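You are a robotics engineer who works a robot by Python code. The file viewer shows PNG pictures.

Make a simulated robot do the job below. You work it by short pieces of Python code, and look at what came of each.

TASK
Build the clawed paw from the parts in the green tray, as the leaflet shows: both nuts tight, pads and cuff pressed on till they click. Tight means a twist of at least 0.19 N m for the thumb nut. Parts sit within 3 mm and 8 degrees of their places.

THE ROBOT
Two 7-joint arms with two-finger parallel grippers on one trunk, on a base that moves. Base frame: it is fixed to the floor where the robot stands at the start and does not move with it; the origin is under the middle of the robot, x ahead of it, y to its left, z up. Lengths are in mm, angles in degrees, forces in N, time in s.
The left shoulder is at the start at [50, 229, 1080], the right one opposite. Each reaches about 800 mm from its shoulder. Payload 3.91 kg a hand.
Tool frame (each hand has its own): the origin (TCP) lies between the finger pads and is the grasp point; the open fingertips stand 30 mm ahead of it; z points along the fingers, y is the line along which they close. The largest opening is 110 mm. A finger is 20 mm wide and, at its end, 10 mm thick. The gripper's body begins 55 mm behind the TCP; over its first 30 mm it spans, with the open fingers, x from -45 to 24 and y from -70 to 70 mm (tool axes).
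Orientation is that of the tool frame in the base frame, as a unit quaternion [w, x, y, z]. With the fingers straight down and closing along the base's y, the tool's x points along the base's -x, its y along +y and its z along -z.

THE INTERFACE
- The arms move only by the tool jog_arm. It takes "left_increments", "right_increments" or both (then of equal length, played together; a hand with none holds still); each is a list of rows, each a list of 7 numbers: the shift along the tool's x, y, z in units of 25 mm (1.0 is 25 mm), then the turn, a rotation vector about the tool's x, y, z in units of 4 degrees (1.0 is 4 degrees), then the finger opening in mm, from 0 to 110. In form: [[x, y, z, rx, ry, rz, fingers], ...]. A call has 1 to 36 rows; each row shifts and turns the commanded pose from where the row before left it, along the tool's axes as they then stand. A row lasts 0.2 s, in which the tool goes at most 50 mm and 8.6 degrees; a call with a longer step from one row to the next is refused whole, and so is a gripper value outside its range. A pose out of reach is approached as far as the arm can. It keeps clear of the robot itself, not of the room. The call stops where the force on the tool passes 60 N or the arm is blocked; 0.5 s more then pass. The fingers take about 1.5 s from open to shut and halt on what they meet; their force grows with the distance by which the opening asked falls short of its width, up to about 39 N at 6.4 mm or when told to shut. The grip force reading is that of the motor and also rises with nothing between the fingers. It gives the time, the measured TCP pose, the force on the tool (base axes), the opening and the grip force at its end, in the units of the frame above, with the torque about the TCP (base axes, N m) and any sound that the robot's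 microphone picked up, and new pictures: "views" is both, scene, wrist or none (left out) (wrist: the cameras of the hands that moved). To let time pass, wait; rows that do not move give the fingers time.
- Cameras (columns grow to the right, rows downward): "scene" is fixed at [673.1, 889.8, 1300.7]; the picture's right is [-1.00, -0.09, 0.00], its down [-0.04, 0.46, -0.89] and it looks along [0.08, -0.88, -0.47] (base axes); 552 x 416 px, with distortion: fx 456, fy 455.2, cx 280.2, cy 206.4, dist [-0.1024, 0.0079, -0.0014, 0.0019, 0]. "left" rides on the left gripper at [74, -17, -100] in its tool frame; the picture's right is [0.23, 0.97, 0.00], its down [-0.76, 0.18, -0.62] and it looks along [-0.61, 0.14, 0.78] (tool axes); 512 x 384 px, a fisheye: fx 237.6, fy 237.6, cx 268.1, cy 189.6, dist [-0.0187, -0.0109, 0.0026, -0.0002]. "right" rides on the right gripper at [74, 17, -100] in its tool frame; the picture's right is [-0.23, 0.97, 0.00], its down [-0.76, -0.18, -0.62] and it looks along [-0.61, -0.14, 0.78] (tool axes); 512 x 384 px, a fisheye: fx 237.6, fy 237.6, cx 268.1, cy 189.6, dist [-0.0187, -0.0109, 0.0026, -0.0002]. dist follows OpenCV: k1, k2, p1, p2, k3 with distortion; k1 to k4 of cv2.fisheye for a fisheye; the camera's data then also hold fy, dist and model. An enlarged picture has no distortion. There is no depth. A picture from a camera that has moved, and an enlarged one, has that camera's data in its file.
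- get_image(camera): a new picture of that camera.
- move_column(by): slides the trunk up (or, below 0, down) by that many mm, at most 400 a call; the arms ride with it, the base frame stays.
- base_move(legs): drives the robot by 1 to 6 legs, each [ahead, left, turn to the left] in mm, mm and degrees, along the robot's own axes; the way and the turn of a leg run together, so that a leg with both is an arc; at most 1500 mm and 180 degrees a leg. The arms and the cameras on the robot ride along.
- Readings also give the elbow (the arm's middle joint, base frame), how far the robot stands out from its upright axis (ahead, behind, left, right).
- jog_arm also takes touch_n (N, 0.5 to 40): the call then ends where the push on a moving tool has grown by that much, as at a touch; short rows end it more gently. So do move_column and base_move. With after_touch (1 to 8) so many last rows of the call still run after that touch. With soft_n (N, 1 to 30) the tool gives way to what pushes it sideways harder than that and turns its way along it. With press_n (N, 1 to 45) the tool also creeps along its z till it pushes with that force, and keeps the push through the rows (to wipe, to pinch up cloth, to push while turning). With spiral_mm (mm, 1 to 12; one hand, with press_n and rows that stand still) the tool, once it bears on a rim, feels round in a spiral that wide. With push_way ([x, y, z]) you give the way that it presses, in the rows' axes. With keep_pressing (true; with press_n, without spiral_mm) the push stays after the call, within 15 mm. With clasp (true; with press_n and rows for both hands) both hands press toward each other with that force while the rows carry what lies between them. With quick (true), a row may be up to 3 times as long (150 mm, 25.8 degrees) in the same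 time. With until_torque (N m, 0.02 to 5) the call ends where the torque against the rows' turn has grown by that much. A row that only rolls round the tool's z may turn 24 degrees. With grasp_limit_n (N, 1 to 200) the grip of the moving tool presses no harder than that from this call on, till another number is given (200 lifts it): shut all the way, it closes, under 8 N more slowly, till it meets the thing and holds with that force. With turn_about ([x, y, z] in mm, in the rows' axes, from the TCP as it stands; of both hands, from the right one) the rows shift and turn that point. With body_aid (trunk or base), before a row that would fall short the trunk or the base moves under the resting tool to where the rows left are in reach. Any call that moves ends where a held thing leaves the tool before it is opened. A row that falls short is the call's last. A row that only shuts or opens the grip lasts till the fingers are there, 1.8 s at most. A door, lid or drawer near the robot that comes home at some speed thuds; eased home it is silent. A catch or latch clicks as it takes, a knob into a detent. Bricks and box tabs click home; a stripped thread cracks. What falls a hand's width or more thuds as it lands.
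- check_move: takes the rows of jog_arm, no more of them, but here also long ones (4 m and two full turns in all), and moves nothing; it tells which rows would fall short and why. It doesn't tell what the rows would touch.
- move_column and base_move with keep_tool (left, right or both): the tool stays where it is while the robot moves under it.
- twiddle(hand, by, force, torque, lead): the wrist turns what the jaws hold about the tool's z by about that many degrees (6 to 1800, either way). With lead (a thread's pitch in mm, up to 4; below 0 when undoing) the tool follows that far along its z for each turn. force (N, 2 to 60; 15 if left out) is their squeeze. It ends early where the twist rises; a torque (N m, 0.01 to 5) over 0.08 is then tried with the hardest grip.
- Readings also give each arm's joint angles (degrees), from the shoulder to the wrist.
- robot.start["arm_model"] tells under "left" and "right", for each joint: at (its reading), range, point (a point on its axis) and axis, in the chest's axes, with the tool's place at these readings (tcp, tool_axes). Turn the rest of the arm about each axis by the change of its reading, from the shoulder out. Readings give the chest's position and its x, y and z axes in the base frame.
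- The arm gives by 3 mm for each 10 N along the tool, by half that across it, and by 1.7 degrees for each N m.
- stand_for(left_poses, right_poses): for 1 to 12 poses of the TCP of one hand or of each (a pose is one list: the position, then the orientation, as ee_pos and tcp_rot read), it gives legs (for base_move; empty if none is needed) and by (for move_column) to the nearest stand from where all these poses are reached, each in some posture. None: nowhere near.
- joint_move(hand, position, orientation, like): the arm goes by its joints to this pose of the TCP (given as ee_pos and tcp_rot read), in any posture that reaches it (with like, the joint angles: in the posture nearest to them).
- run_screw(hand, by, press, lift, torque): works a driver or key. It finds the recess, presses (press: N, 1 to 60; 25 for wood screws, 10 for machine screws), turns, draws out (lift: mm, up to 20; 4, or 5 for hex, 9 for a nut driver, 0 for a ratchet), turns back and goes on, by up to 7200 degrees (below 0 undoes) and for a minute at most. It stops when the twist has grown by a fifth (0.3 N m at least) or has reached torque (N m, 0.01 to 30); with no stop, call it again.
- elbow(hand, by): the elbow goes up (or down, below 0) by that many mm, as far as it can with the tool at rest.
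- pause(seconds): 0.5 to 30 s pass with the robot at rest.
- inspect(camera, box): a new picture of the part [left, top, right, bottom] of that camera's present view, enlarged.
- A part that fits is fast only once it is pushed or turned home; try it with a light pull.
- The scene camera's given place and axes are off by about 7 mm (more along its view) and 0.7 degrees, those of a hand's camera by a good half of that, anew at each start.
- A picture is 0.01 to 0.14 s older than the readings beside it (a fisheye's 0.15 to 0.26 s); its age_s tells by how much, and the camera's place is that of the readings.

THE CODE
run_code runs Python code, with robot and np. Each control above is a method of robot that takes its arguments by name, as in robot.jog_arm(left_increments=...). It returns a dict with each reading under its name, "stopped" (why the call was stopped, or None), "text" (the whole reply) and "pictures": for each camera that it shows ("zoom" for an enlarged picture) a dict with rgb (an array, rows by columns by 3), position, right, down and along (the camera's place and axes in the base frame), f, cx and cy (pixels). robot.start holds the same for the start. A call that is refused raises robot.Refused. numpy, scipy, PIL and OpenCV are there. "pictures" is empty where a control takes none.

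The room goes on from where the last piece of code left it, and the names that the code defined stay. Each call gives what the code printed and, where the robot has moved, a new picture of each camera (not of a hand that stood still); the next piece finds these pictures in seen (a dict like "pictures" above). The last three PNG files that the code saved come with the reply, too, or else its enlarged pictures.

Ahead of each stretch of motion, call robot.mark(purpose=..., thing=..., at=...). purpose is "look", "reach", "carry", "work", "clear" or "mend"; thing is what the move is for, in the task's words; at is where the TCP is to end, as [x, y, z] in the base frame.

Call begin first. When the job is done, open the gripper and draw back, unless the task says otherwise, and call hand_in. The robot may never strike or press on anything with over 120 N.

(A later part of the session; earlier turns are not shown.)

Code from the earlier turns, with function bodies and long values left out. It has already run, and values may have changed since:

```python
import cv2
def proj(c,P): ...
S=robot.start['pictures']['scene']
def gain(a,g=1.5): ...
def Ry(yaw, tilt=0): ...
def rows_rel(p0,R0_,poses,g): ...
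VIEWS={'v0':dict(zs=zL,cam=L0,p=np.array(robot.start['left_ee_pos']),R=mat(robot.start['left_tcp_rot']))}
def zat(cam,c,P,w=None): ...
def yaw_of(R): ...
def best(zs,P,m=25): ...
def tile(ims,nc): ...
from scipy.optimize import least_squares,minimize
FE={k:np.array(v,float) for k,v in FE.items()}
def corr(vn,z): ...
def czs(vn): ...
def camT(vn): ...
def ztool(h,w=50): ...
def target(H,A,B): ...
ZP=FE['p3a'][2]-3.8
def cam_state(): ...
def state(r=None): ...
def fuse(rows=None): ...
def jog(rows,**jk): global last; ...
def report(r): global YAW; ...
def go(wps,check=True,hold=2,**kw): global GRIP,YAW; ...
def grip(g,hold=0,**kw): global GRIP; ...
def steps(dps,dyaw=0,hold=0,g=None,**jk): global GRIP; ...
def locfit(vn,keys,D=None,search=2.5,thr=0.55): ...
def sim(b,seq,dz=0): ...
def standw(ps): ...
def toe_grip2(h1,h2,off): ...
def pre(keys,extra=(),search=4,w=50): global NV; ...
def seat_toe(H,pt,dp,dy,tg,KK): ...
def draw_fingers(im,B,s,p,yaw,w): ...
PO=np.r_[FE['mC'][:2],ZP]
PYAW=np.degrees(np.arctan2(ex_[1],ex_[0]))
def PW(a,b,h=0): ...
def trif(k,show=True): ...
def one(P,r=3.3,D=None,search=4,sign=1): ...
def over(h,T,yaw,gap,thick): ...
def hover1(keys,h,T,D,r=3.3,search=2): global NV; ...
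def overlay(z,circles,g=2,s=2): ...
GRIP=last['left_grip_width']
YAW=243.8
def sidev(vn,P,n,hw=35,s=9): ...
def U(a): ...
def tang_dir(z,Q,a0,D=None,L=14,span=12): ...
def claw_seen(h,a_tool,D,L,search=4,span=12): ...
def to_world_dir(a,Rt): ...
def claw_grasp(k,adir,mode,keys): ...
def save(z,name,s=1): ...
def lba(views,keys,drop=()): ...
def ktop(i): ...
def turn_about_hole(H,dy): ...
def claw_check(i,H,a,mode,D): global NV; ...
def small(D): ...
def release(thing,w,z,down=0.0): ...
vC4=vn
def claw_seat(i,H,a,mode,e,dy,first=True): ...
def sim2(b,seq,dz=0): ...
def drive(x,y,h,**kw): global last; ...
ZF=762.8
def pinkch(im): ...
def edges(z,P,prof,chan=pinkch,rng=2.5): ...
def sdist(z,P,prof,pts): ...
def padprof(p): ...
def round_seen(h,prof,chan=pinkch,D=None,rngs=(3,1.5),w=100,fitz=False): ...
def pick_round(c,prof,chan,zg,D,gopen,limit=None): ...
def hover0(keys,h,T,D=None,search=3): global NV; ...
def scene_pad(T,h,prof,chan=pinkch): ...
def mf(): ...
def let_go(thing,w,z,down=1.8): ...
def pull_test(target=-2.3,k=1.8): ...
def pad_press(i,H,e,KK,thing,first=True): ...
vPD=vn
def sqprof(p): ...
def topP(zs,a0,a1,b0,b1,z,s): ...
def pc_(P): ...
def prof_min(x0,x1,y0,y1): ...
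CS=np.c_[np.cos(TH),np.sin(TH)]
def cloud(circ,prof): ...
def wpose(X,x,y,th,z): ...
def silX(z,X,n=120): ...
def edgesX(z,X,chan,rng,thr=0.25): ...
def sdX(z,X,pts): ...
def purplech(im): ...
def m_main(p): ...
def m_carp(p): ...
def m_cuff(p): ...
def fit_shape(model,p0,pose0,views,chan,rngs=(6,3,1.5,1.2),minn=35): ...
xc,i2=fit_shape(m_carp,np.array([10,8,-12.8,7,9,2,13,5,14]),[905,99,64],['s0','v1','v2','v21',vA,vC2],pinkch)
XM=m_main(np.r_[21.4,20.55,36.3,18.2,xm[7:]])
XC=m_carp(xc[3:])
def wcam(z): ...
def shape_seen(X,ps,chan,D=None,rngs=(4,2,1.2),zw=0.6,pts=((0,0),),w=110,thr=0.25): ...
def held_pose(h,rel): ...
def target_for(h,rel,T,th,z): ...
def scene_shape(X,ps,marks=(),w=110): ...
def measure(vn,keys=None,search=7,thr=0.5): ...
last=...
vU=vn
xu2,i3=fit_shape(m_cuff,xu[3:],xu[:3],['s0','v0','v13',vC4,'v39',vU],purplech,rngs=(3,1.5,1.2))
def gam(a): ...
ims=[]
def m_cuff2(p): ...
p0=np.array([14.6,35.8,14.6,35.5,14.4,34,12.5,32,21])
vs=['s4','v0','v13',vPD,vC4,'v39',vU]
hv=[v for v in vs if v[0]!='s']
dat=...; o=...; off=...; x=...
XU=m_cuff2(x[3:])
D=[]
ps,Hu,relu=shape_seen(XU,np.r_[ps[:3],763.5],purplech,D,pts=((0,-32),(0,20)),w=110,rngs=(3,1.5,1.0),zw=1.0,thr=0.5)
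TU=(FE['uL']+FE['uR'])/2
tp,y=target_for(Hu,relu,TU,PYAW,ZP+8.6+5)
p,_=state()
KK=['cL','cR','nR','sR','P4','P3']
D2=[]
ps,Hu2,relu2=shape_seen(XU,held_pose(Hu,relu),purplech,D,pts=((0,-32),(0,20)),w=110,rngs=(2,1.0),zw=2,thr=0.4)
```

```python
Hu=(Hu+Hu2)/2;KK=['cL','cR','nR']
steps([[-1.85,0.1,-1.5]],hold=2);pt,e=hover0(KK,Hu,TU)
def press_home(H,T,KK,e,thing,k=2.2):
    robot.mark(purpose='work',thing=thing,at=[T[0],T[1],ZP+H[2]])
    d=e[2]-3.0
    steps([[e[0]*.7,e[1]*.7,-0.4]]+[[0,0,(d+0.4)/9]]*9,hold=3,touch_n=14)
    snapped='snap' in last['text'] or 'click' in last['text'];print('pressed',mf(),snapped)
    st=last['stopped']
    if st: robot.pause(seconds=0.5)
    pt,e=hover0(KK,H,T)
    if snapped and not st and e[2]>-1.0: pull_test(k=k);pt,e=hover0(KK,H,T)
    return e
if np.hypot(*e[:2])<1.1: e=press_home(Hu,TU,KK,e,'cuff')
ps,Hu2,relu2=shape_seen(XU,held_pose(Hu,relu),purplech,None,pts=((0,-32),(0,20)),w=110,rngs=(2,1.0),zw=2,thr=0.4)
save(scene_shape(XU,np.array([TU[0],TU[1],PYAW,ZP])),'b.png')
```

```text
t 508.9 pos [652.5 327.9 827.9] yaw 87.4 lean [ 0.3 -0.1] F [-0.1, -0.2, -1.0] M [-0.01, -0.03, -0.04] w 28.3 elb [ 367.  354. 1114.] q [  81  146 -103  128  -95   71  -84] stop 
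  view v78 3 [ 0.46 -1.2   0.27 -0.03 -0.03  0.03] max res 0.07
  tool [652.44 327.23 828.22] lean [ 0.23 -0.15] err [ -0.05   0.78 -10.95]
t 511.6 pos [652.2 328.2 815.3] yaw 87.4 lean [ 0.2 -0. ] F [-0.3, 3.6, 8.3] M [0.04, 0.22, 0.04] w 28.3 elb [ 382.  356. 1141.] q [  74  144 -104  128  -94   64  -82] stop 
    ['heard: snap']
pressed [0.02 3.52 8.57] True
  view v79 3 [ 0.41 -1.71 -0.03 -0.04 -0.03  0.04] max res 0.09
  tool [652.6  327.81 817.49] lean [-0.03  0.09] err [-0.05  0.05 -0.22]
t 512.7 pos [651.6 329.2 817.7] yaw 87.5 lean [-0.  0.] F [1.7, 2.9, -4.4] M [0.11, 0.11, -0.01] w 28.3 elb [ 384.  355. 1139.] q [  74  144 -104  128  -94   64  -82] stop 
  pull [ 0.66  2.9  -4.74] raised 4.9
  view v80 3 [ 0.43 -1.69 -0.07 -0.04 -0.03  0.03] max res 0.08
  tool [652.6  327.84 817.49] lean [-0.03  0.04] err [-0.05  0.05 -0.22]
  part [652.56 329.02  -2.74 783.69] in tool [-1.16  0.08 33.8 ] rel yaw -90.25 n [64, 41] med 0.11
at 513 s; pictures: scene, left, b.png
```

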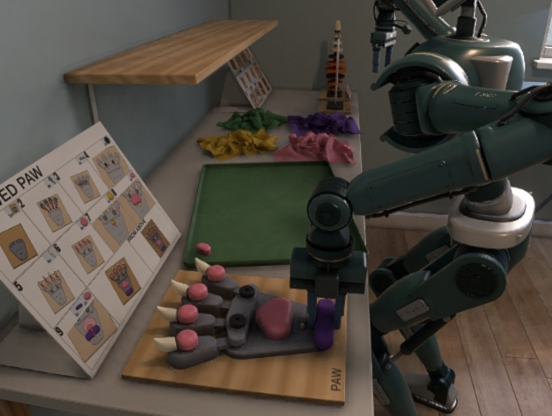

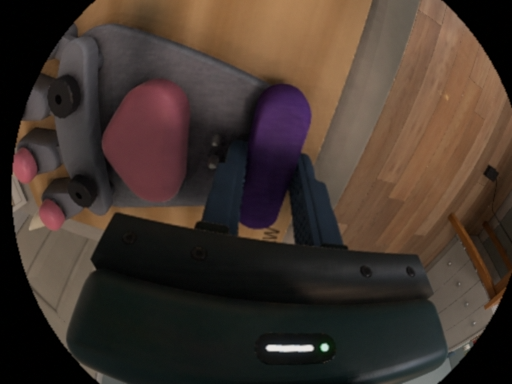

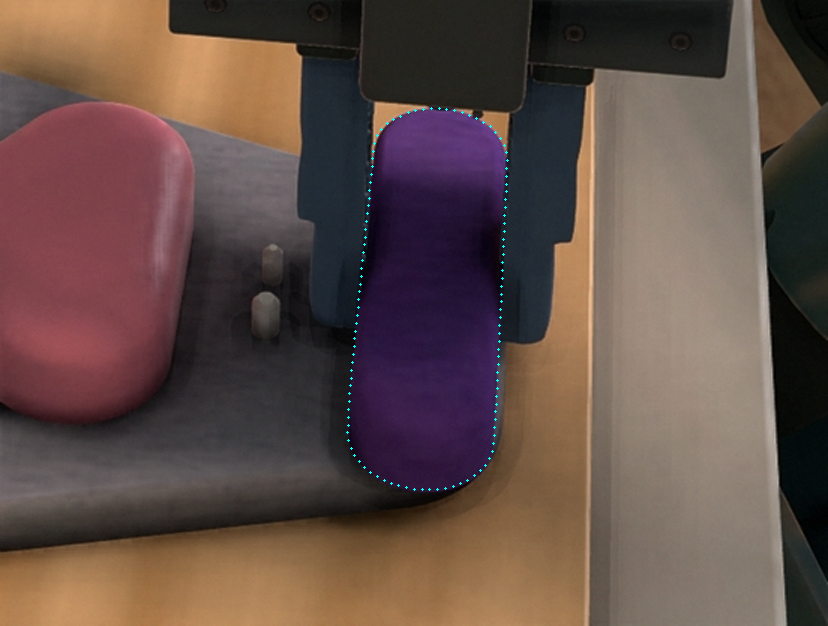

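```python
print(state(), YAW, GRIP)
print(xc, {k:np.round(v,1) for k,v in FE.items()})
```

```text
(array([652.60411004, 327.8415873 , 817.49052086]), array([[-4.34754511e-02, -9.99054433e-01, -3.54722314e-04],
       [-9.99054391e-01,  4.34752815e-02,  4.72548252e-04],
       [-4.56679773e-04,  3.74931134e-04, -9.99999825e-01]])) 87.51095490313344 0
[906.51575503 100.47348214  57.10937583  10.33246577   7.72652222
 -13.36794152   7.6855061   10.39410041   1.08266771  13.13899104
   5.          14.        ] {'Ah1': array([605.3,  67. , 783. ]), 'Ah2': array([618.1,  69.6, 783.2]), 'Bh1': array([653.3, -49.9, 783.2]), 'Bh2': array([655.2, -62.7, 783.3]), 'Ch1': array([ 749. , -187.6,  783. ]), 'Ch2': array([ 752.3, -200.2,  783. ]), 'Dh1': array([ 877.9, -168.8,  782.8]), 'Dh2': array([ 880. , -181.6,  782.8]), 'bar1': array([771.2,  24.7, 775.8]), 'bar2': array([841.4,   1.3, 775.7]), 'cl2': array([910.2, -69.7, 767.6]), 'cl1': array([ 6.297e+02, -2.000e-01,  7.680e+02]), 'p4a': array([777.8, 270. , 787.3]), 'p4b': array([789.4, 264. , 787.3]), 'p3a': array([790.5, 303.8, 787.4]), 'p3b': array([803.3, 301.5, 787.4]), 'p2a': array([792.3, 340.2, 787.3]), 'p2b': array([805.3, 341.3, 787.3]), 'p1a': array([783.1, 375.2, 787.1]), 'p1b': array([795.2, 379.9, 787.2]), 'mL': array([729.8, 353.2, 788. ]), 'mC': array([728.4, 325.3, 787. ]), 'mR': array([727. , 297.3, 788. ]), 'cL': array([687.8, 335.3, 788. ]), 'cR': array([687. , 319.3, 788.1]), 'uL': array([653.5, 351. , 788.2]), 'uR': array([651.3, 307.1, 788.1]), 'A2h1': array([585.5,  43.9, 782.6]), 'A2h2': array([598.4,  47.1, 783.3]), 't4a': array([777.8, 269.8, 791.5]), 't4b': array([789.4, 263.9, 791.5]), 't3a': array([790.5, 303.8, 791.6]), 't3b': array([803.3, 301.5, 791.6]), 't2a': array([792.3, 340.2, 791.5]), 't2b':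 array([805.3, 341.3, 791.5]), 't1a': array([783.1, 375.2, 791.3]), 't1b': array([795.2, 379.9, 791.4]), 'sL': array([788.2, 359.3, 811.1]), 'sR': array([784.5, 285.4, 811.1]), 'k1': array([856.5, 404.6, 804.3]), 'k2': array([870.6, 347.4, 804.2]), 'k3': array([868. , 290.2, 804.3]), 'k4': array([848.2, 234.5, 804.3]), 'n1': array([ 952.6, -172.5,  774.8]), 'n2': array([ 945.7, -336. ,  775. ]), 'cl3': array([ 814.7, -360.8,  767.6]), 'cl4': array([ 756.6, -348.4,  767.8]), 'nR': array([784.5, 285.4, 815.9]), 'nL': array([788.2, 359.3, 815.9]), 'q1': array([856.5, 404.6, 806.9]), 'q2': array([870.6, 347.4, 806.8]), 'q3': array([868. , 290.2, 806.9]), 'q4': array([848.2, 234.5, 806.9]), 'P4': array([848.2, 234.5, 809.4]), 'P3': array([868. , 290.2, 809.3]), 'P2': array([870.6, 347.4, 809.3]), 'P1': array([856.5, 404.6, 809.3])}
at 513 s; pictures: none, as the robot has not moved
```

```python
let_go('cuff',35,860,2.0)
print(last['text'][:1500])
im=scene_shape(XC,[xc[0],xc[1],xc[2],ZF]);save(im,'a.png')
```

```text
t 513.4 pos [652.5 327.9 815.6] yaw 87.5 lean [-0.  0.] F [-0.8, 0.0, -0.2] M [0.02, 0.0, 0.03] w 35.1 elb [ 385.  353. 1142.] q [  74  144 -104  128  -94   63  -82] stop 
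t 513.7 pos [652.4 328.  815.7] yaw 87.5 lean [0. 0.] F [0.0, 0.8, 0.4] M [0.01, -0.03, 0.03] w 35.1 elb [ 385.  353. 1142.] q [  74  144 -104  128  -94   63  -82] stop 
t 514.7 pos [652.2 327.7 860.6] yaw 87.5 lean [0.1 0. ] F [0.3, 0.2, 0.6] M [-0.01, -0.01, 0.0] w 35.1 elb [ 389.  338. 1194.] q [ 62 147 -93 130 -82  61 -86] stop 
time_s: 514.7
left_ee_pos: [651.3, 328.0, 861.1]
left_tcp_rot: [0.0, -0.692, 0.722, -0.001]
left_contact_force: [0.3, 0.2, 0.6]
left_ft_torque: [-0.01, -0.01, 0.0]
left_grip_width: 35.1
left_grip_force: 0.0
left_joint angles: [61.7, 146.9, -92.7, 129.5, -82.5, 60.9, -85.6]
left_elbow: [389.0, 337.7, 1194.1]
right_ee_pos: [459.2, -768.3, 1014.4]
right_tcp_rot: [0.001, 0.231, 0.973, -0.001]
right_contact_force: [0.0, 0.3, -0.1]
right_ft_torque: [0.0, -0.02, 0.0]
right_grip_width: 110.1
right_grip_force: 0.1
right_joint angles: [130.2, 3.5, 113.3, 83.5, 45.3, 74.7, 107.9]
right_elbow: [491.4, -474.5, 1269.2]
left joints allow a turn about the tool's z of: [80.0, -280.0]
trunk travel left (down, up): [-298.0, 205.0]
robot x, y, heading: [349.3, -107.0, -26.6]
stands out: [439.0, 295.0, 571.0, 611.0]
chest position: [350.7, -108.1, 1077.1]
chest axes: [[0.8929, -0.4503, 0.0002], [0.4503, 0.8929, -0.0001], [-0.0001, 0.0001, 1.0]]
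at 515 s; pictures: scene, left, a.png
```

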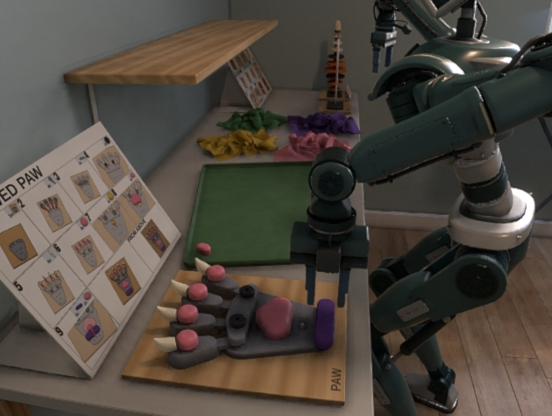

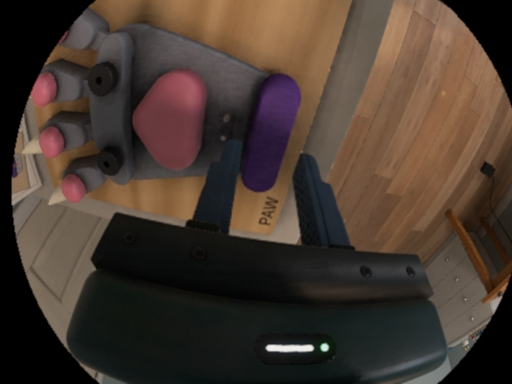

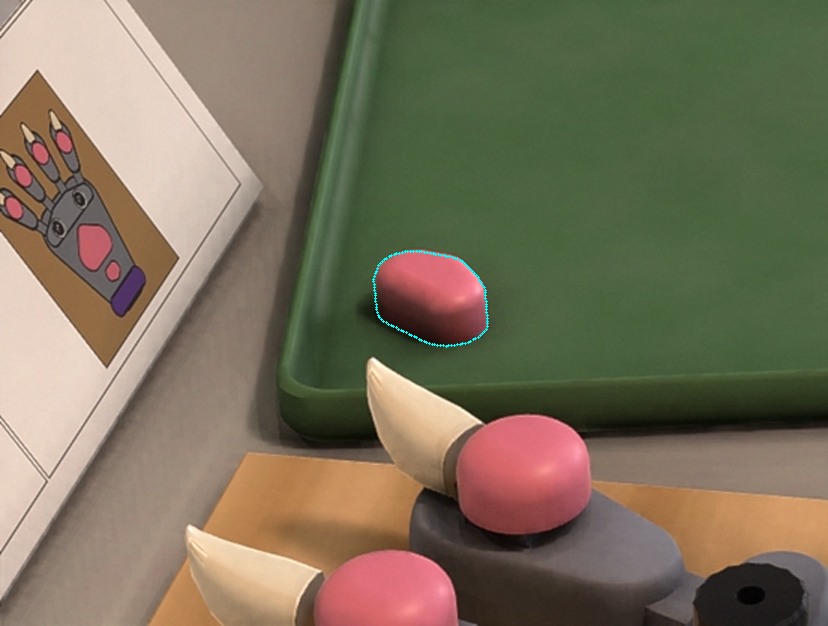

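```python
p0,R0=state()
def chk(seq):
    poses=[(np.array(p,float),Ry(y)) for p,y in seq]
    rows=rows_rel(p0,R0,poses,46)
    print(robot.check_move(left_increments=rows)['text'][:700]);print()
T=(FE['cL']+FE['cR'])/2
chk([([780,215,865],72),([906.5,100.5,830],57),([906.5,100.5,795.5],57),([906.5,100.5,860],57),([800,215,865],27),([T[0],T[1],860],-3),([T[0],T[1],816],-3)])
chk([([780,215,865],160),([906.5,100.5,830],237),([906.5,100.5,795.5],237),([906.5,100.5,860],237),([800,215,865],207),([T[0],T[1],860],177),([T[0],T[1],816],177)])
```

```text
every row is in reach

every row is in reach

at 515 s; pictures: scene
```

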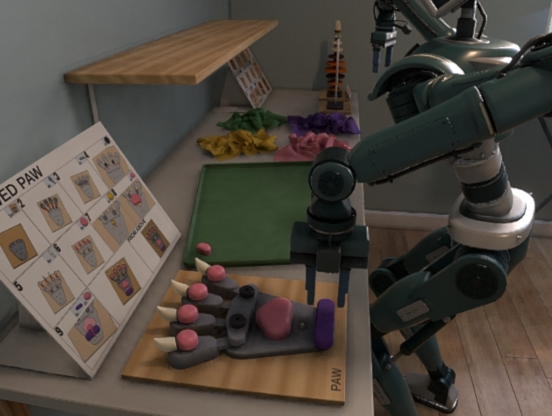

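```python
for y in (-3,-10,-18,-28):
    print(y,end=' ')
    chk([([780,215,865],72),([906.5,100.5,830],57),([906.5,100.5,795.5],57),([906.5,100.5,860],57),([800,215,865],27),([T[0],T[1],860],y),([T[0],T[1],816],y)])
print(robot.start['arm_model']['left'])
```

```text
-3 every row is in reach

-10 left hand would fall short: row 6, 7 (row 6: joint 7 at its end (1 is at the shoulder); short by 16.0 mm and 4.0 degrees; another posture of the arm reaches the last pose; with body_aid the robot looks for a place from which the rows are in reach)

-18 left hand would fall short: row 6, 7 (row 6: joint 7 at its end (1 is at the shoulder); short by 31.0 mm and 9.0 degrees; another posture of the arm reaches the last pose; with body_aid the robot looks for a place from which the rows are in reach)

-28 left hand would fall short: row 6, 7 (row 6: joint 7 at its end (1 is at the shoulder); short by 45.0 mm and 16.0 degrees; another posture of the arm reaches the last pose; with body_aid the robot looks for a place from which the rows are in reach)

{'at': [107.52, 43.7, -85.14, 82.79, -79.06, 108.24, -138.51], 'range': [[-66.0, 170.0], [-23.0, 147.0], [-147.0, 147.0], [2.0, 144.0], [-164.0, 164.0], [-115.0, 115.0], [-172.0, 172.0]], 'point': [[50.0, 164.6, 0.0], [50.0, 229.0, 0.0], [114.1, 293.3, 20.2], [276.3, 428.8, 73.2], [356.8, 384.0, 106.9], [502.2, 255.9, 170.7], [502.2, 255.9, 115.7]], 'axis': [[0.0, -1.0, 0.0], [-0.301, 0.0, 0.9536], [-0.6894, -0.6909, -0.2176], [0.3558, -0.0613, -0.9326], [-0.7125, 0.6279, -0.3131], [0.6613, 0.7501, -0.0005], [0.0002, 0.0005, 1.0]], 'slides': [False, False, False, False, False, False, False], 'tcp': [502.1, 255.8, -19.3], 'tool_axes': [[-1.0, -0.0015, 0.0002], [-0.0015, 1.0, -0.0005], [-0.0002, -0.0005, -1.0]]}
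at 515 s; pictures: scene
```

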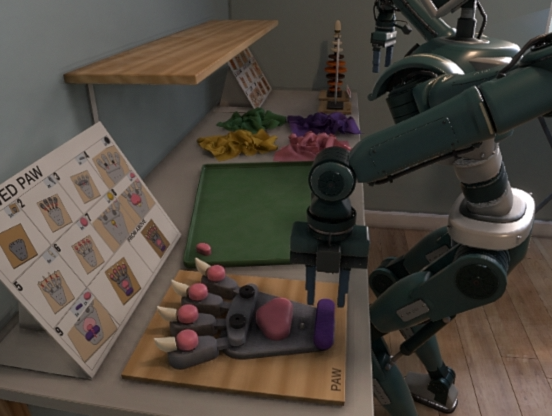

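```python
robot.mark(purpose='reach',thing='small pad',at=[xc[0],xc[1],795.5])
go([([790,200,866],165),([xc[0]-8,xc[1]+7,846],230),([xc[0],xc[1],826],xc[2]+180)],g=46)
D=[];ps,h,rel=shape_seen(XC,[xc[0],xc[1],xc[2],ZF],pinkch,D,w=90)
save(D[0],'a.png')
```

```text
t 519.4 pos [905.4  99.8 826. ] yaw 236.9 lean [-0.1 -0. ] F [-0.5, -0.2, 0.0] M [-0.03, 0.01, 0.01] w 44.9 elb [ 694.  310. 1040.] q [ 52  79 -58 103 -98  86 106] stop 
  part [907.07 101.37  57.24 762.66] in tool [ 2.31  0.53 63.35] rel yaw -179.69 n [120] med 0.05
at 519 s; pictures: scene, left, a.png
```

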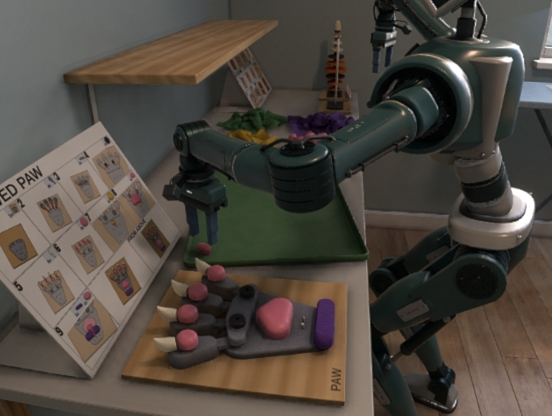

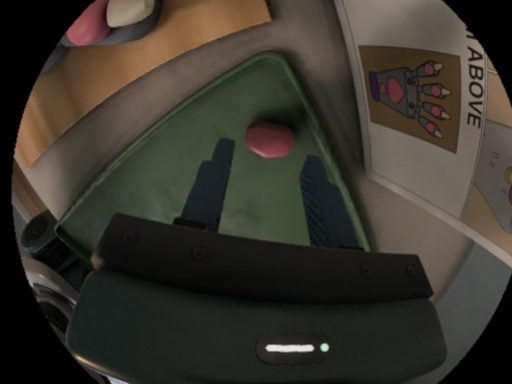

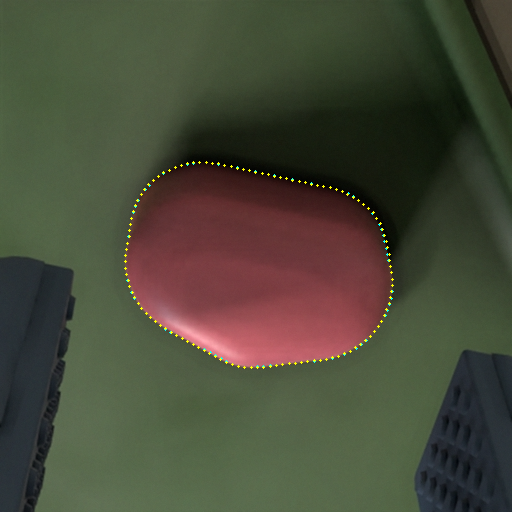

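```python
pt,Rt=state()
z=wcam(ztool(Rt.T@(np.array([925,90,ZF+5])-pt),120))
im=gain(z['rgb']).copy()
im=cv2.resize(im,None,fx=1.6,fy=1.6,interpolation=cv2.INTER_CUBIC)
R=Ry(ps[2]+180);c=np.array([ps[0],ps[1],0])
def draw(im,z,P,col,s=1.6):
    q=np.array([proj(z,p) for p in P]);cv2.polylines(im,[np.round((q+.5)*s-.5).astype(np.int32)],True,col,1)
for sg in(1,-1):
    for hz,col in((ZF,(255,255,0)),(ZF+20,(0,255,255))):
        P=[c+R@np.array([a,sg*b,0])+[0,0,hz] for a,b in((-10,22),(10,22),(10,32),(-10,32))];draw(im,z,P,col)
for x in (935,940,945,950):
    draw(im,z,[np.array([x,60,ZF]),np.array([x,130,ZF])],(255,0,0))
zs=corr('s0',zat('scene',S,[925,95,ZF+5],90));im2=gain(zs['rgb']).copy();im2=cv2.resize(im2,None,fx=1.6,fy=1.6,interpolation=cv2.INTER_CUBIC)
for sg in(1,-1):
    for hz,col in((ZF,(255,255,0)),(ZF+20,(0,255,255))):
        P=[c+R@np.array([a,sg*b,0])+[0,0,hz] for a,b in((-10,22),(10,22),(10,32),(-10,32))];draw(im2,zs,P,col)
for x in (935,940,945,950):
    draw(im2,zs,[np.array([x,60,ZF]),np.array([x,130,ZF])],(255,0,0))
save(im,'a.png');save(im2,'b.png')
```

```text
at 519 s; pictures: a.png, b.png
```

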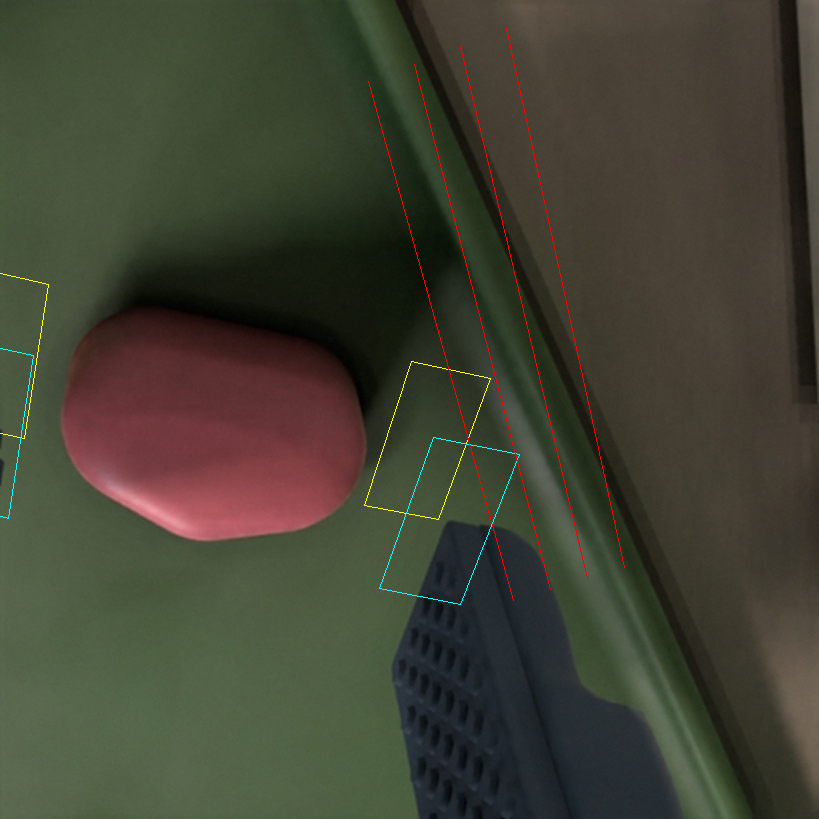

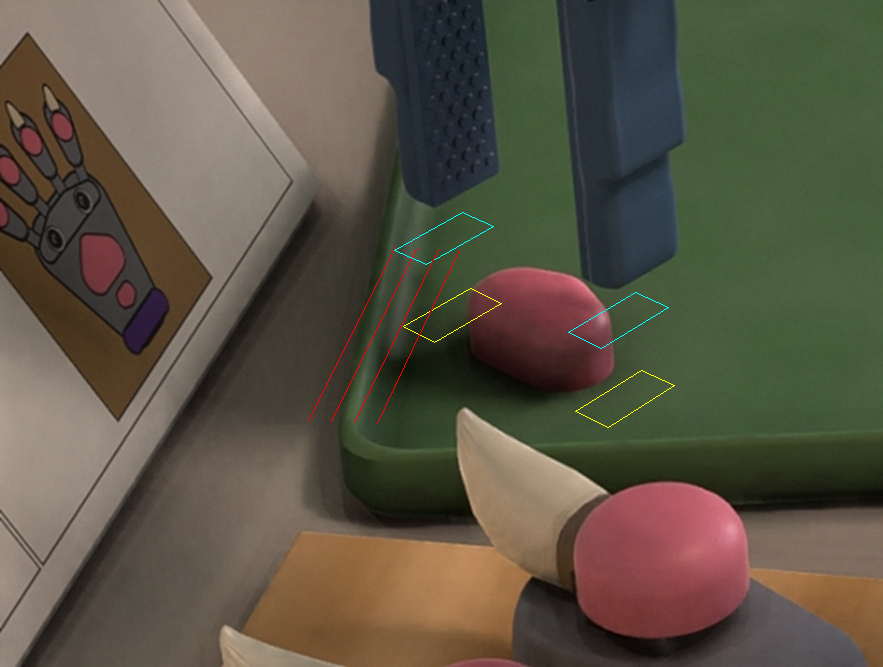

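```python
R=Ry(ps[2]+180)
tgt=np.array([ps[0],ps[1],795.5])+R@np.array([0,-0.5,0])
go([([tgt[0],tgt[1],812],ps[2]+180),(tgt,ps[2]+180)],v=12,g=42.9,gspan=(0,0.3),touch_n=5)
D=[];ps,h,rel=shape_seen(XC,ps,pinkch,D,w=110)
save(D[0],'a.png')
```

```text
t 521.3 pos [906.5 101.5 796. ] yaw 237.1 lean [-0.1 -0. ] F [-0.6, 0.1, 0.1] M [-0.02, -0.03, 0.02] w 42.5 elb [ 698.  307. 1032.] q [  49   78  -59  101 -100   82  105] stop 
  part [905.36 100.07  56.97 761.82] in tool [-1.8  -0.09 34.17] rel yaw 179.88 n [120] med 0.08
at 521 s; pictures: scene, left, a.png
```

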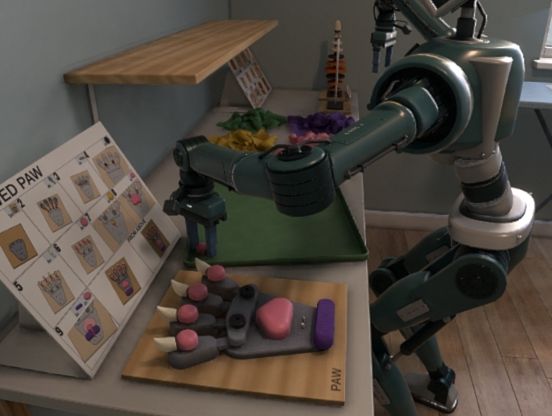

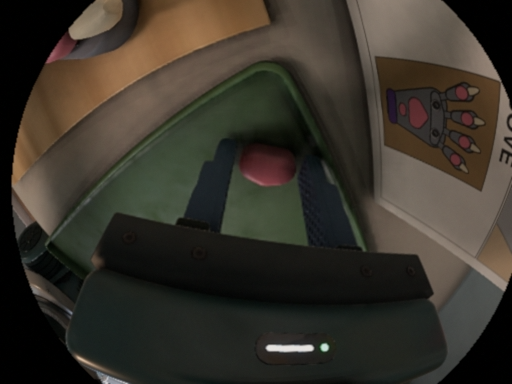

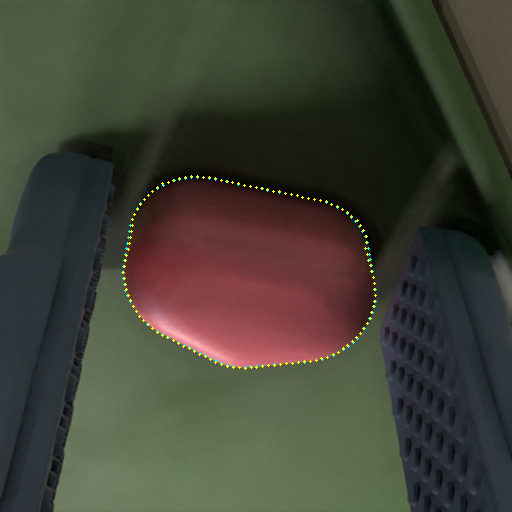

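```python
steps([[-0.3,-0.5,-1.0]],g=38);grip(0,hold=2)
D=[];ps,h,rel=shape_seen(XC,[ps[0],ps[1],ps[2],ZF],pinkch,D,w=110)
save(D[0],'a.png')
```

```text
t 521.9 pos [906.  100.7 795.2] yaw 237.0 lean [ 0.1 -0. ] F [-0.7, -0.5, -0.2] M [-0.04, -0.02, -0.02] w 37.6 elb [ 695.  308. 1031.] q [  49   78  -60  101 -100   82  106] stop 
t 522.9 pos [906.1 100.6 795.5] yaw 237.0 lean [ 0.2 -0. ] F [0.1, 1.0, 0.7] M [-0.01, 0.0, 0.0] w 34.8 elb [ 694.  313. 1031.] q [  49   78  -60  102 -100   82  106] stop 
  part [906.06 100.03  57.2  762.66] in tool [-0.51  0.18 32.86] rel yaw -179.81 n [119] med 0.08
at 523 s; pictures: scene, left, a.png
```

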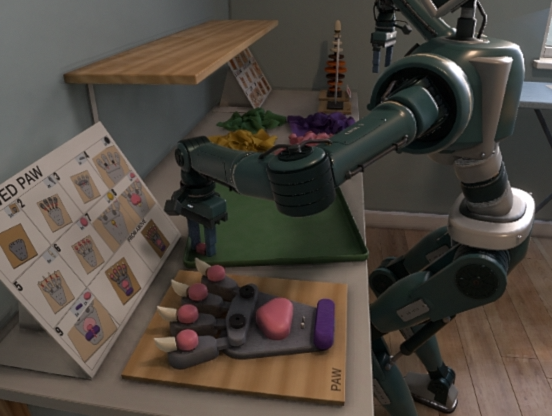

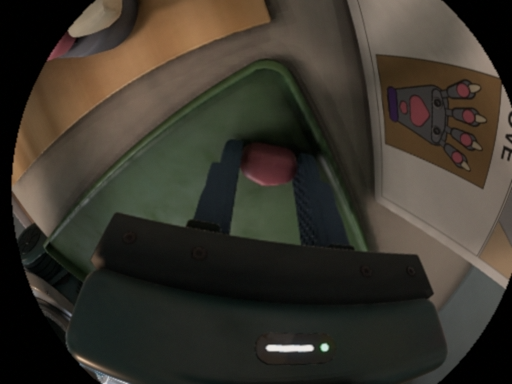

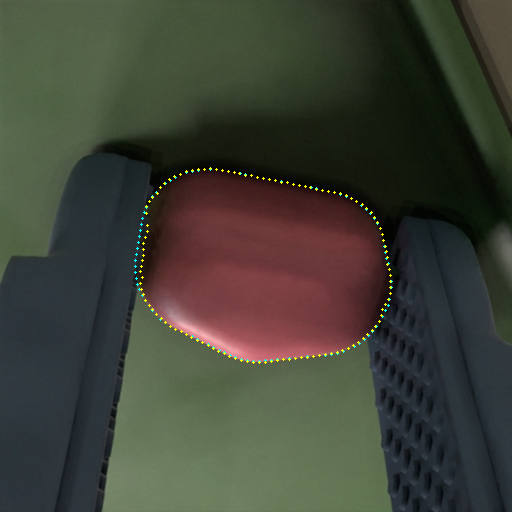

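```python
H=h.copy();REL=rel
T=(FE['cL']+FE['cR'])/2;T[2]=ZP
for nm,X in(('M',XM),('U',XU),('C',XC)): print(nm,np.round(X.min(0),1),np.round(X.max(0),1))
Wm=wpose(XM,PO[0],PO[1],PYAW,ZP);Wc=wpose(XC,T[0],T[1],PYAW,ZP);U=(FE['uL']+FE['uR'])/2;Wu=wpose(XU,U[0],U[1],PYAW,ZP)
from scipy.spatial import cKDTree
print('gap big',cKDTree(Wm[:,:2]).query(Wc[:,:2])[0].min(),'gap cuff',cKDTree(Wu[:,:2]).query(Wc[:,:2])[0].min())
print(T,target_for(H,REL,T,PYAW,ZP+13.6))
```

```text
M [-22.2 -42.    0. ] [36.3 42.  22. ]
U [-15.1 -51.1   0. ] [15.1 51.1 21.1]
C [-13.4 -18.1   0. ] [10.1 18.1 14. ]
gap big 10.797590553815766 gap cuff 18.47582455770192
[687.38683542 327.28873619 783.56649533] (array([687.9058729 , 327.43956305, 830.02524594]), np.float64(176.94474116320052))
at 523 s; pictures: none, as the robot has not moved
```

```python
tp,ty=target_for(H,REL,T,PYAW,ZP+14.0)
robot.mark(purpose='carry',thing='small pad',at=[tp[0],tp[1],ZP+H[2]])
p,_=state()
go([([p[0]-2,p[1],828],YAW),([860,135,862],YAW-12),([770,230,866],205),([tp[0]+3,tp[1]-6,854],ty+1),(tp,ty)])
D=[];ps,h,rel=shape_seen(XC,held_pose(H,REL),pinkch,D,w=110,rngs=(2,1.2))
KK=['sL','sR','nR','nL','P4','P1','cL','cR']
D2=[];pt,e=hover0(KK,H,T,D2)
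save(D[0],'a.png');save(tile(D2),'b.png')
```

```text
t 526.0 pos [687.5 327.  830. ] yaw 177.1 lean [0.  0.1] F [-0.1, 0.1, -0.4] M [-0.01, -0.02, 0.03] w 34.8 elb [ 446.  358. 1193.] q [ 57 136 -94 124 -85  54   9] stop 
  part [687.29 326.92  -3.17 797.3 ] in tool [-0.25  0.16 32.66] rel yaw 179.75 n [76] med 0.07
  view v81 2 [ 1.77 -1.15  0.51 -0.02 -0.02  0.03] max res 0.13
  tool [689.1  325.76 829.55] lean [0.03 0.06] err [ -1.21   1.65 -13.12]
Traceback (most recent call last):
  File "code125", line 8, in <module>
    save(D[0],'a.png');save(tile(D2),'b.png')
                            ~~~~^^^^
TypeError: tile() missing 1 required positional argument: 'nc'
at 526 s; pictures: scene, left, a.png
```

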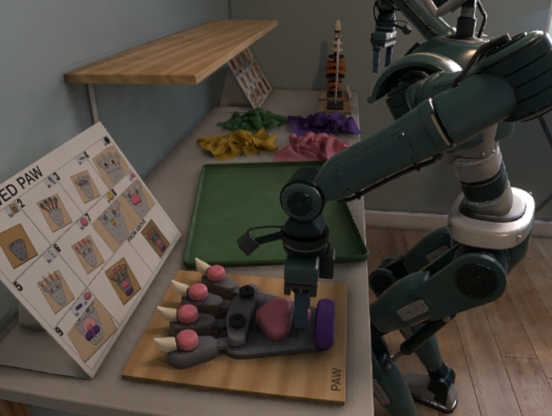

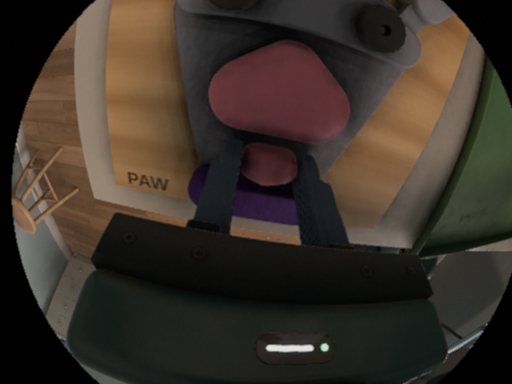

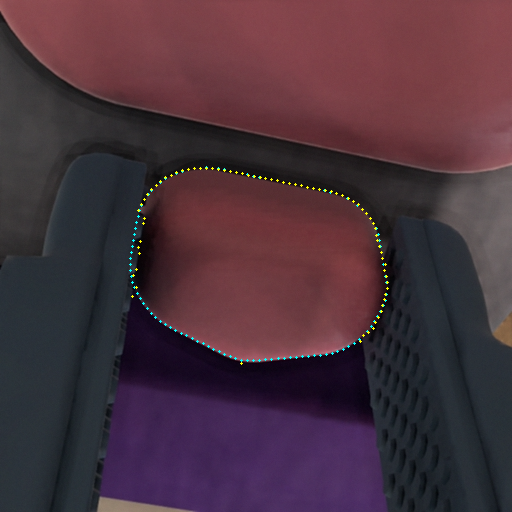

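```python
H=(H+h)/2;REL=-179.95
D=[];pm,hm,relm=shape_seen(XM,[PO[0]+0,PO[1],PYAW,ZP],pinkch,D,pts=((0,25),(0,-25),(20,0)),w=110,zw=0.8)
print('fused',np.round(state()[0],2),'reading',last['left_ee_pos'])
pt2,Rt=state()
# error of the held pad relative to the big pad
W=pt2+Rt@H
print('by big pad: err',np.round(np.array([pm[0],pm[1],pm[3]])+(T-np.array([PO[0],PO[1],ZP]))-W,2),'yaw err',pm[2]-(yaw_of(Rt)+REL))
save(tile(D+D2[:3],3),'a.png')
save(scene_shape(XC,held_pose(H,REL),marks=[FE['cL'],FE['cR']],w=70),'b.png')
```

```text
part [727.61 325.52  -2.91 782.05] in tool [38.8  -1.44 47.59] rel yaw -179.99 n [69, 57, 56] med 0.12
fused [688.79 326.01 829.63] reading [686.9, 325.8, 830.2]
by big pad: err [ -1.8    1.66 -14.82] yaw err -0.036099274896615796
at 526 s; pictures: a.png, b.png
```

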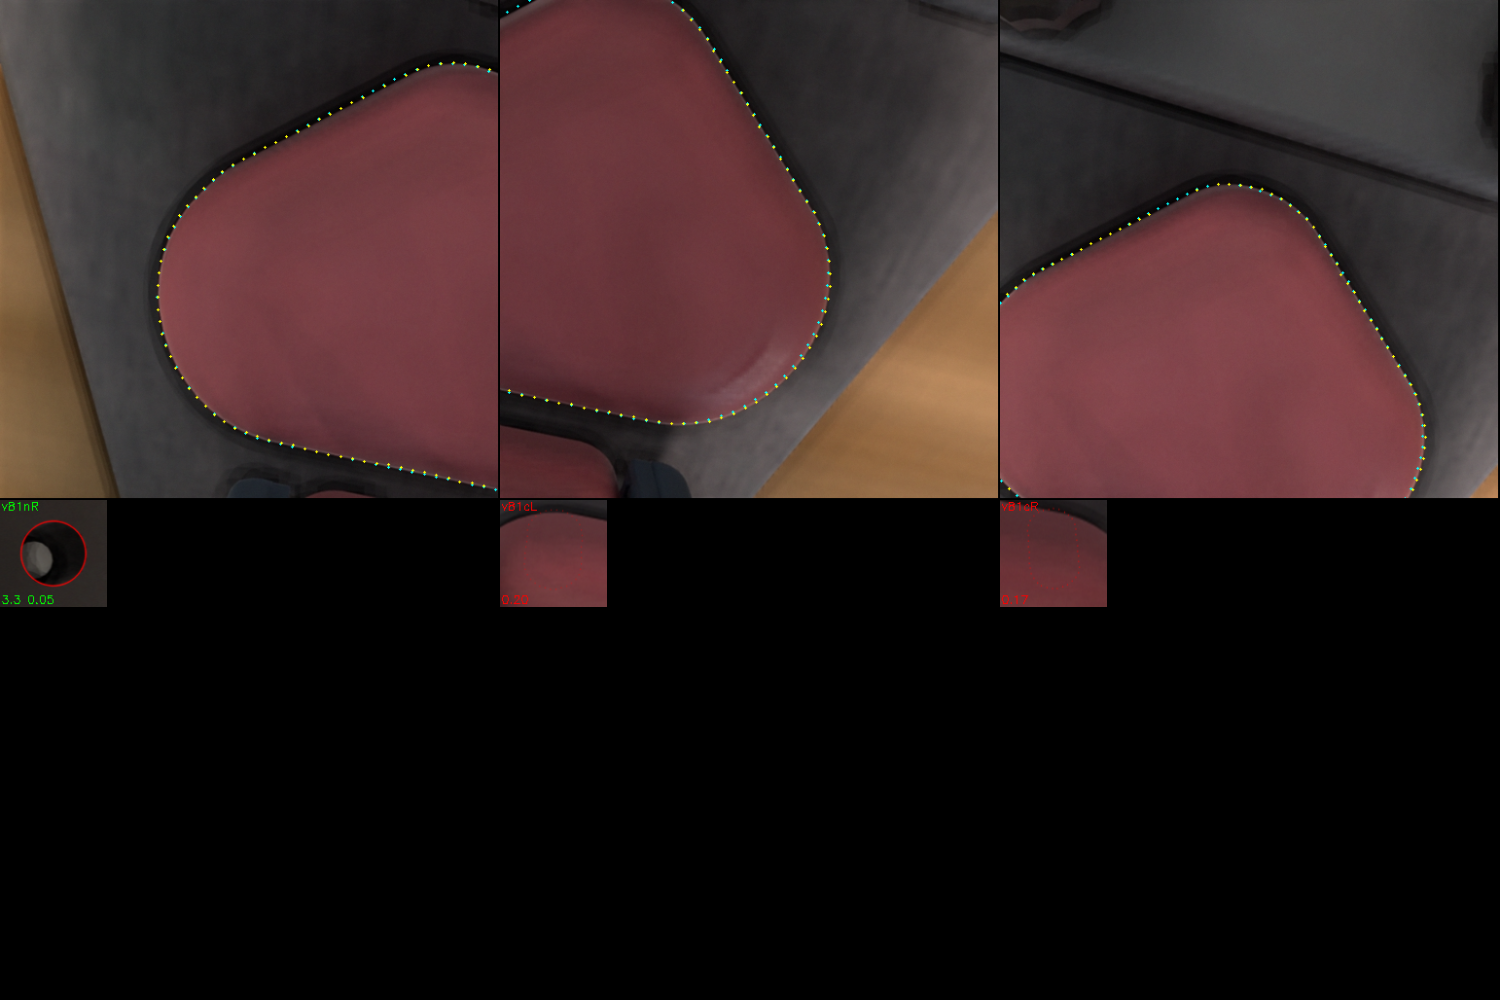

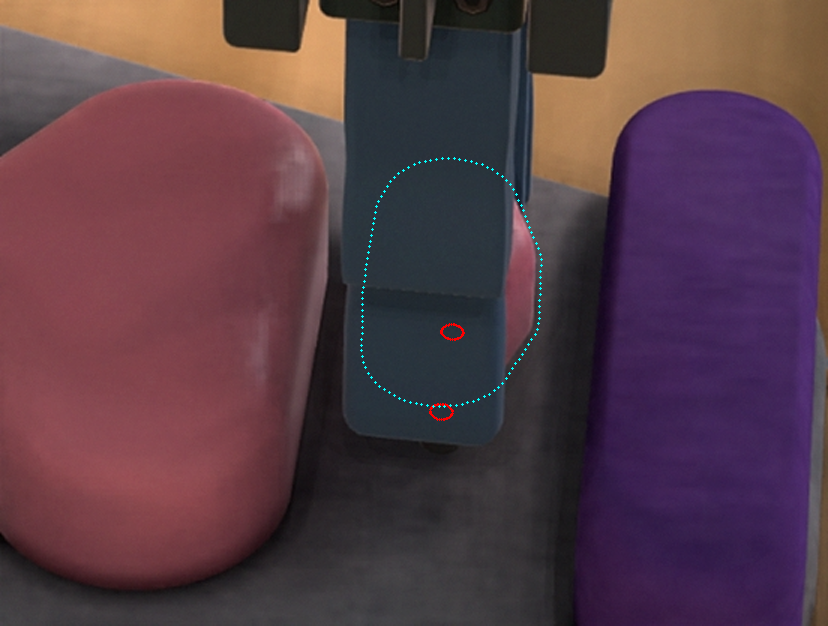

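```python
steps([[-1.5,1.65,-2.8]],hold=2)
KK=['sR','nR','sL','nL']
pt,e=hover0(KK,H,T)
def bybig():
    pm,hm,relm=shape_seen(XM,[PO[0],PO[1],PYAW,ZP],pinkch,None,pts=((0,25),(0,-25),(20,0)),w=110,zw=0.8)
    pt2,Rt=state();e2=np.array([pm[0],pm[1],pm[3]])+(T-np.array([PO[0],PO[1],ZP]))-(pt2+Rt@H)
    print('by big pad: err',np.round(e2,2),'yaw err %.2f'%(pm[2]-(yaw_of(Rt)+REL)+360)%360 if False else '',round(float((pm[2]-(yaw_of(Rt)+REL)+180)%360-180),2));return e2
e2=bybig()
save(scene_shape(XC,held_pose(H,REL),marks=[FE['cL'],FE['cR']],w=70),'b.png')
```

```text
t 526.6 pos [686.9 327.8 827.1] yaw 177.1 lean [0.  0.1] F [-0.5, 0.4, -0.9] M [0.03, -0.01, -0.01] w 34.8 elb [ 444.  358. 1191.] q [ 57 136 -95 124 -85  54   9] stop 
  view v82 0 [0. 0. 0. 0. 0. 0.] max res None
  tool [686.53 328.19 827.11] lean [0.04 0.13] err [  1.22  -0.82 -10.78]
  part [727.45 325.76  -2.91 781.75] in tool [4.063e+01 3.000e-02 4.538e+01] rel yaw 179.97 n [63, 56, 53] med 0.12
by big pad: err [ -0.04   0.13 -12.61]  -0.08
at 527 s; pictures: scene, b.png
```

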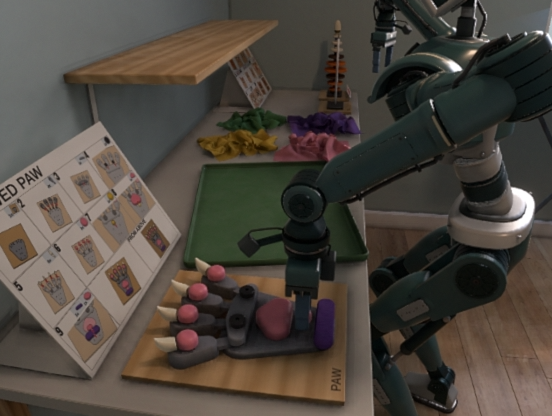

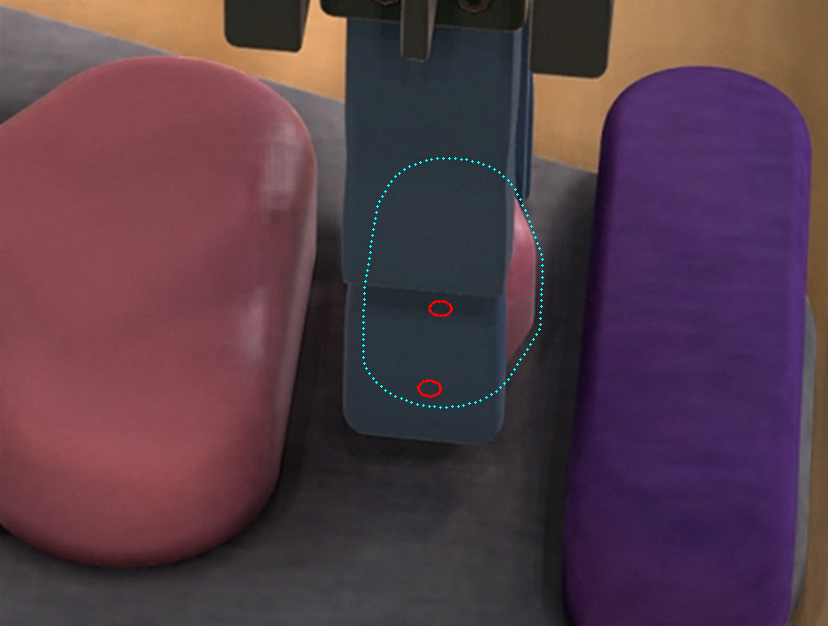

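```python
robot.mark(purpose='work',thing='small pad',at=[T[0],T[1],ZP+H[2]])
d=-11.2-3.0
steps([[0.2,0.05,-0.4]]+[[0,0,(d+0.4)/9]]*9,hold=3,touch_n=14)
print(mf(),[l for l in last['text'].split('\n') if 'heard' in l or 'stop' in l])
if last['stopped']: robot.pause(seconds=0.5)
e2=bybig()
D=[];ps,h,rel=shape_seen(XC,held_pose(H,REL),pinkch,D,w=110,rngs=(2,1.2))
save(D[0],'a.png')
save(scene_shape(XC,[T[0],T[1],PYAW,ZP],w=70),'b.png')
```

```text
t 529.4 pos [686.3 327.5 813.9] yaw 177.1 lean [ 0.1 -0.1] F [-1.6, -2.5, 6.0] M [-0.18, 0.01, -0.06] w 34.8 elb [ 448.  361. 1188.] q [ 57 135 -97 123 -86  52   9] stop 
    ['heard: snap']
[-0.41 -2.54  5.74] ['heard: snap']
  part [726.61 325.35  -2.94 780.68] in tool [40.32  0.08 33.27] rel yaw 179.92 n [54, 48, 52] med 0.09
by big pad: err [-0.36  0.09 -0.45]  -0.13
  part [686.3  327.35  -3.48 781.77] in tool [-3.000e-02  1.000e-01  3.212e+01] rel yaw 179.38 n [75] med 0.11
at 529 s; pictures: scene, left, a.png, b.png
```

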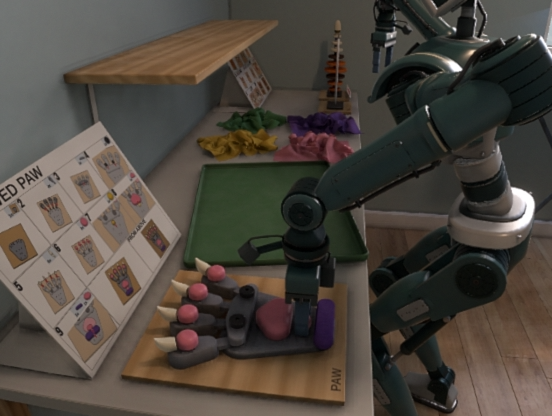

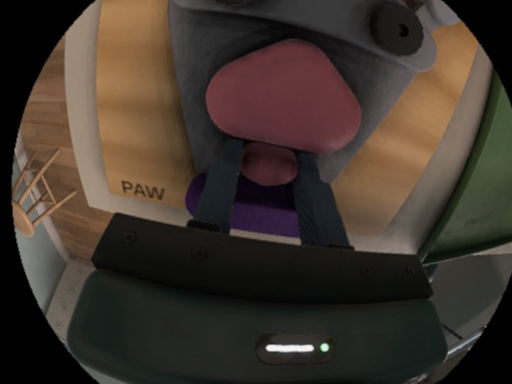

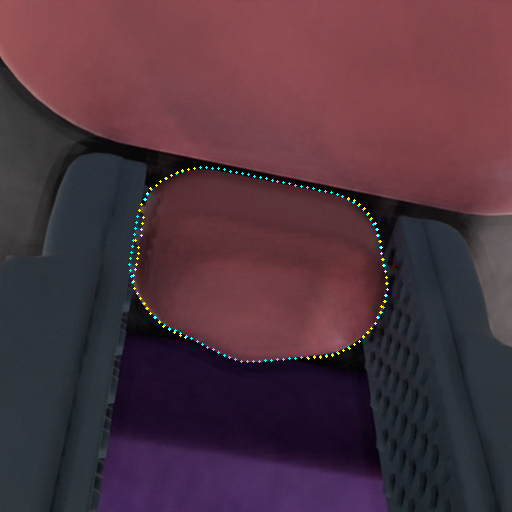

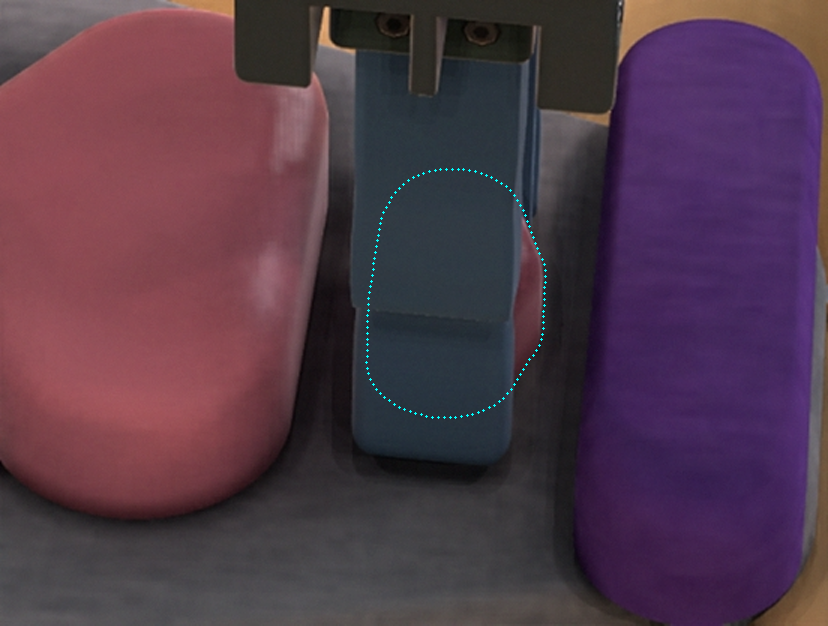

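```python
f=pull_test(k=2.2)
print([l for l in last['text'].split('\n') if 'heard' in l or 'stop' in l])
e2=bybig()
save(scene_shape(XC,[T[0],T[1],PYAW,ZP],w=70),'b.png')
```

```text
t 530.5 pos [685.9 327.3 816.8] yaw 177.1 lean [ 0.1 -0.1] F [-0.5, -1.7, -5.6] M [-0.2, -0.03, -0.01] w 34.8 elb [ 448.  361. 1188.] q [ 57 135 -97 123 -86  52   9] stop 
  pull [ 0.3  -2.94 -4.46] raised 3.7
[]
  part [726.24 325.12  -2.96 783.63] in tool [40.32  0.1  33.22] rel yaw 179.89 n [50, 49, 51] med 0.10
by big pad: err [-0.36  0.08 -0.39]  -0.16
at 531 s; pictures: scene, b.png
```

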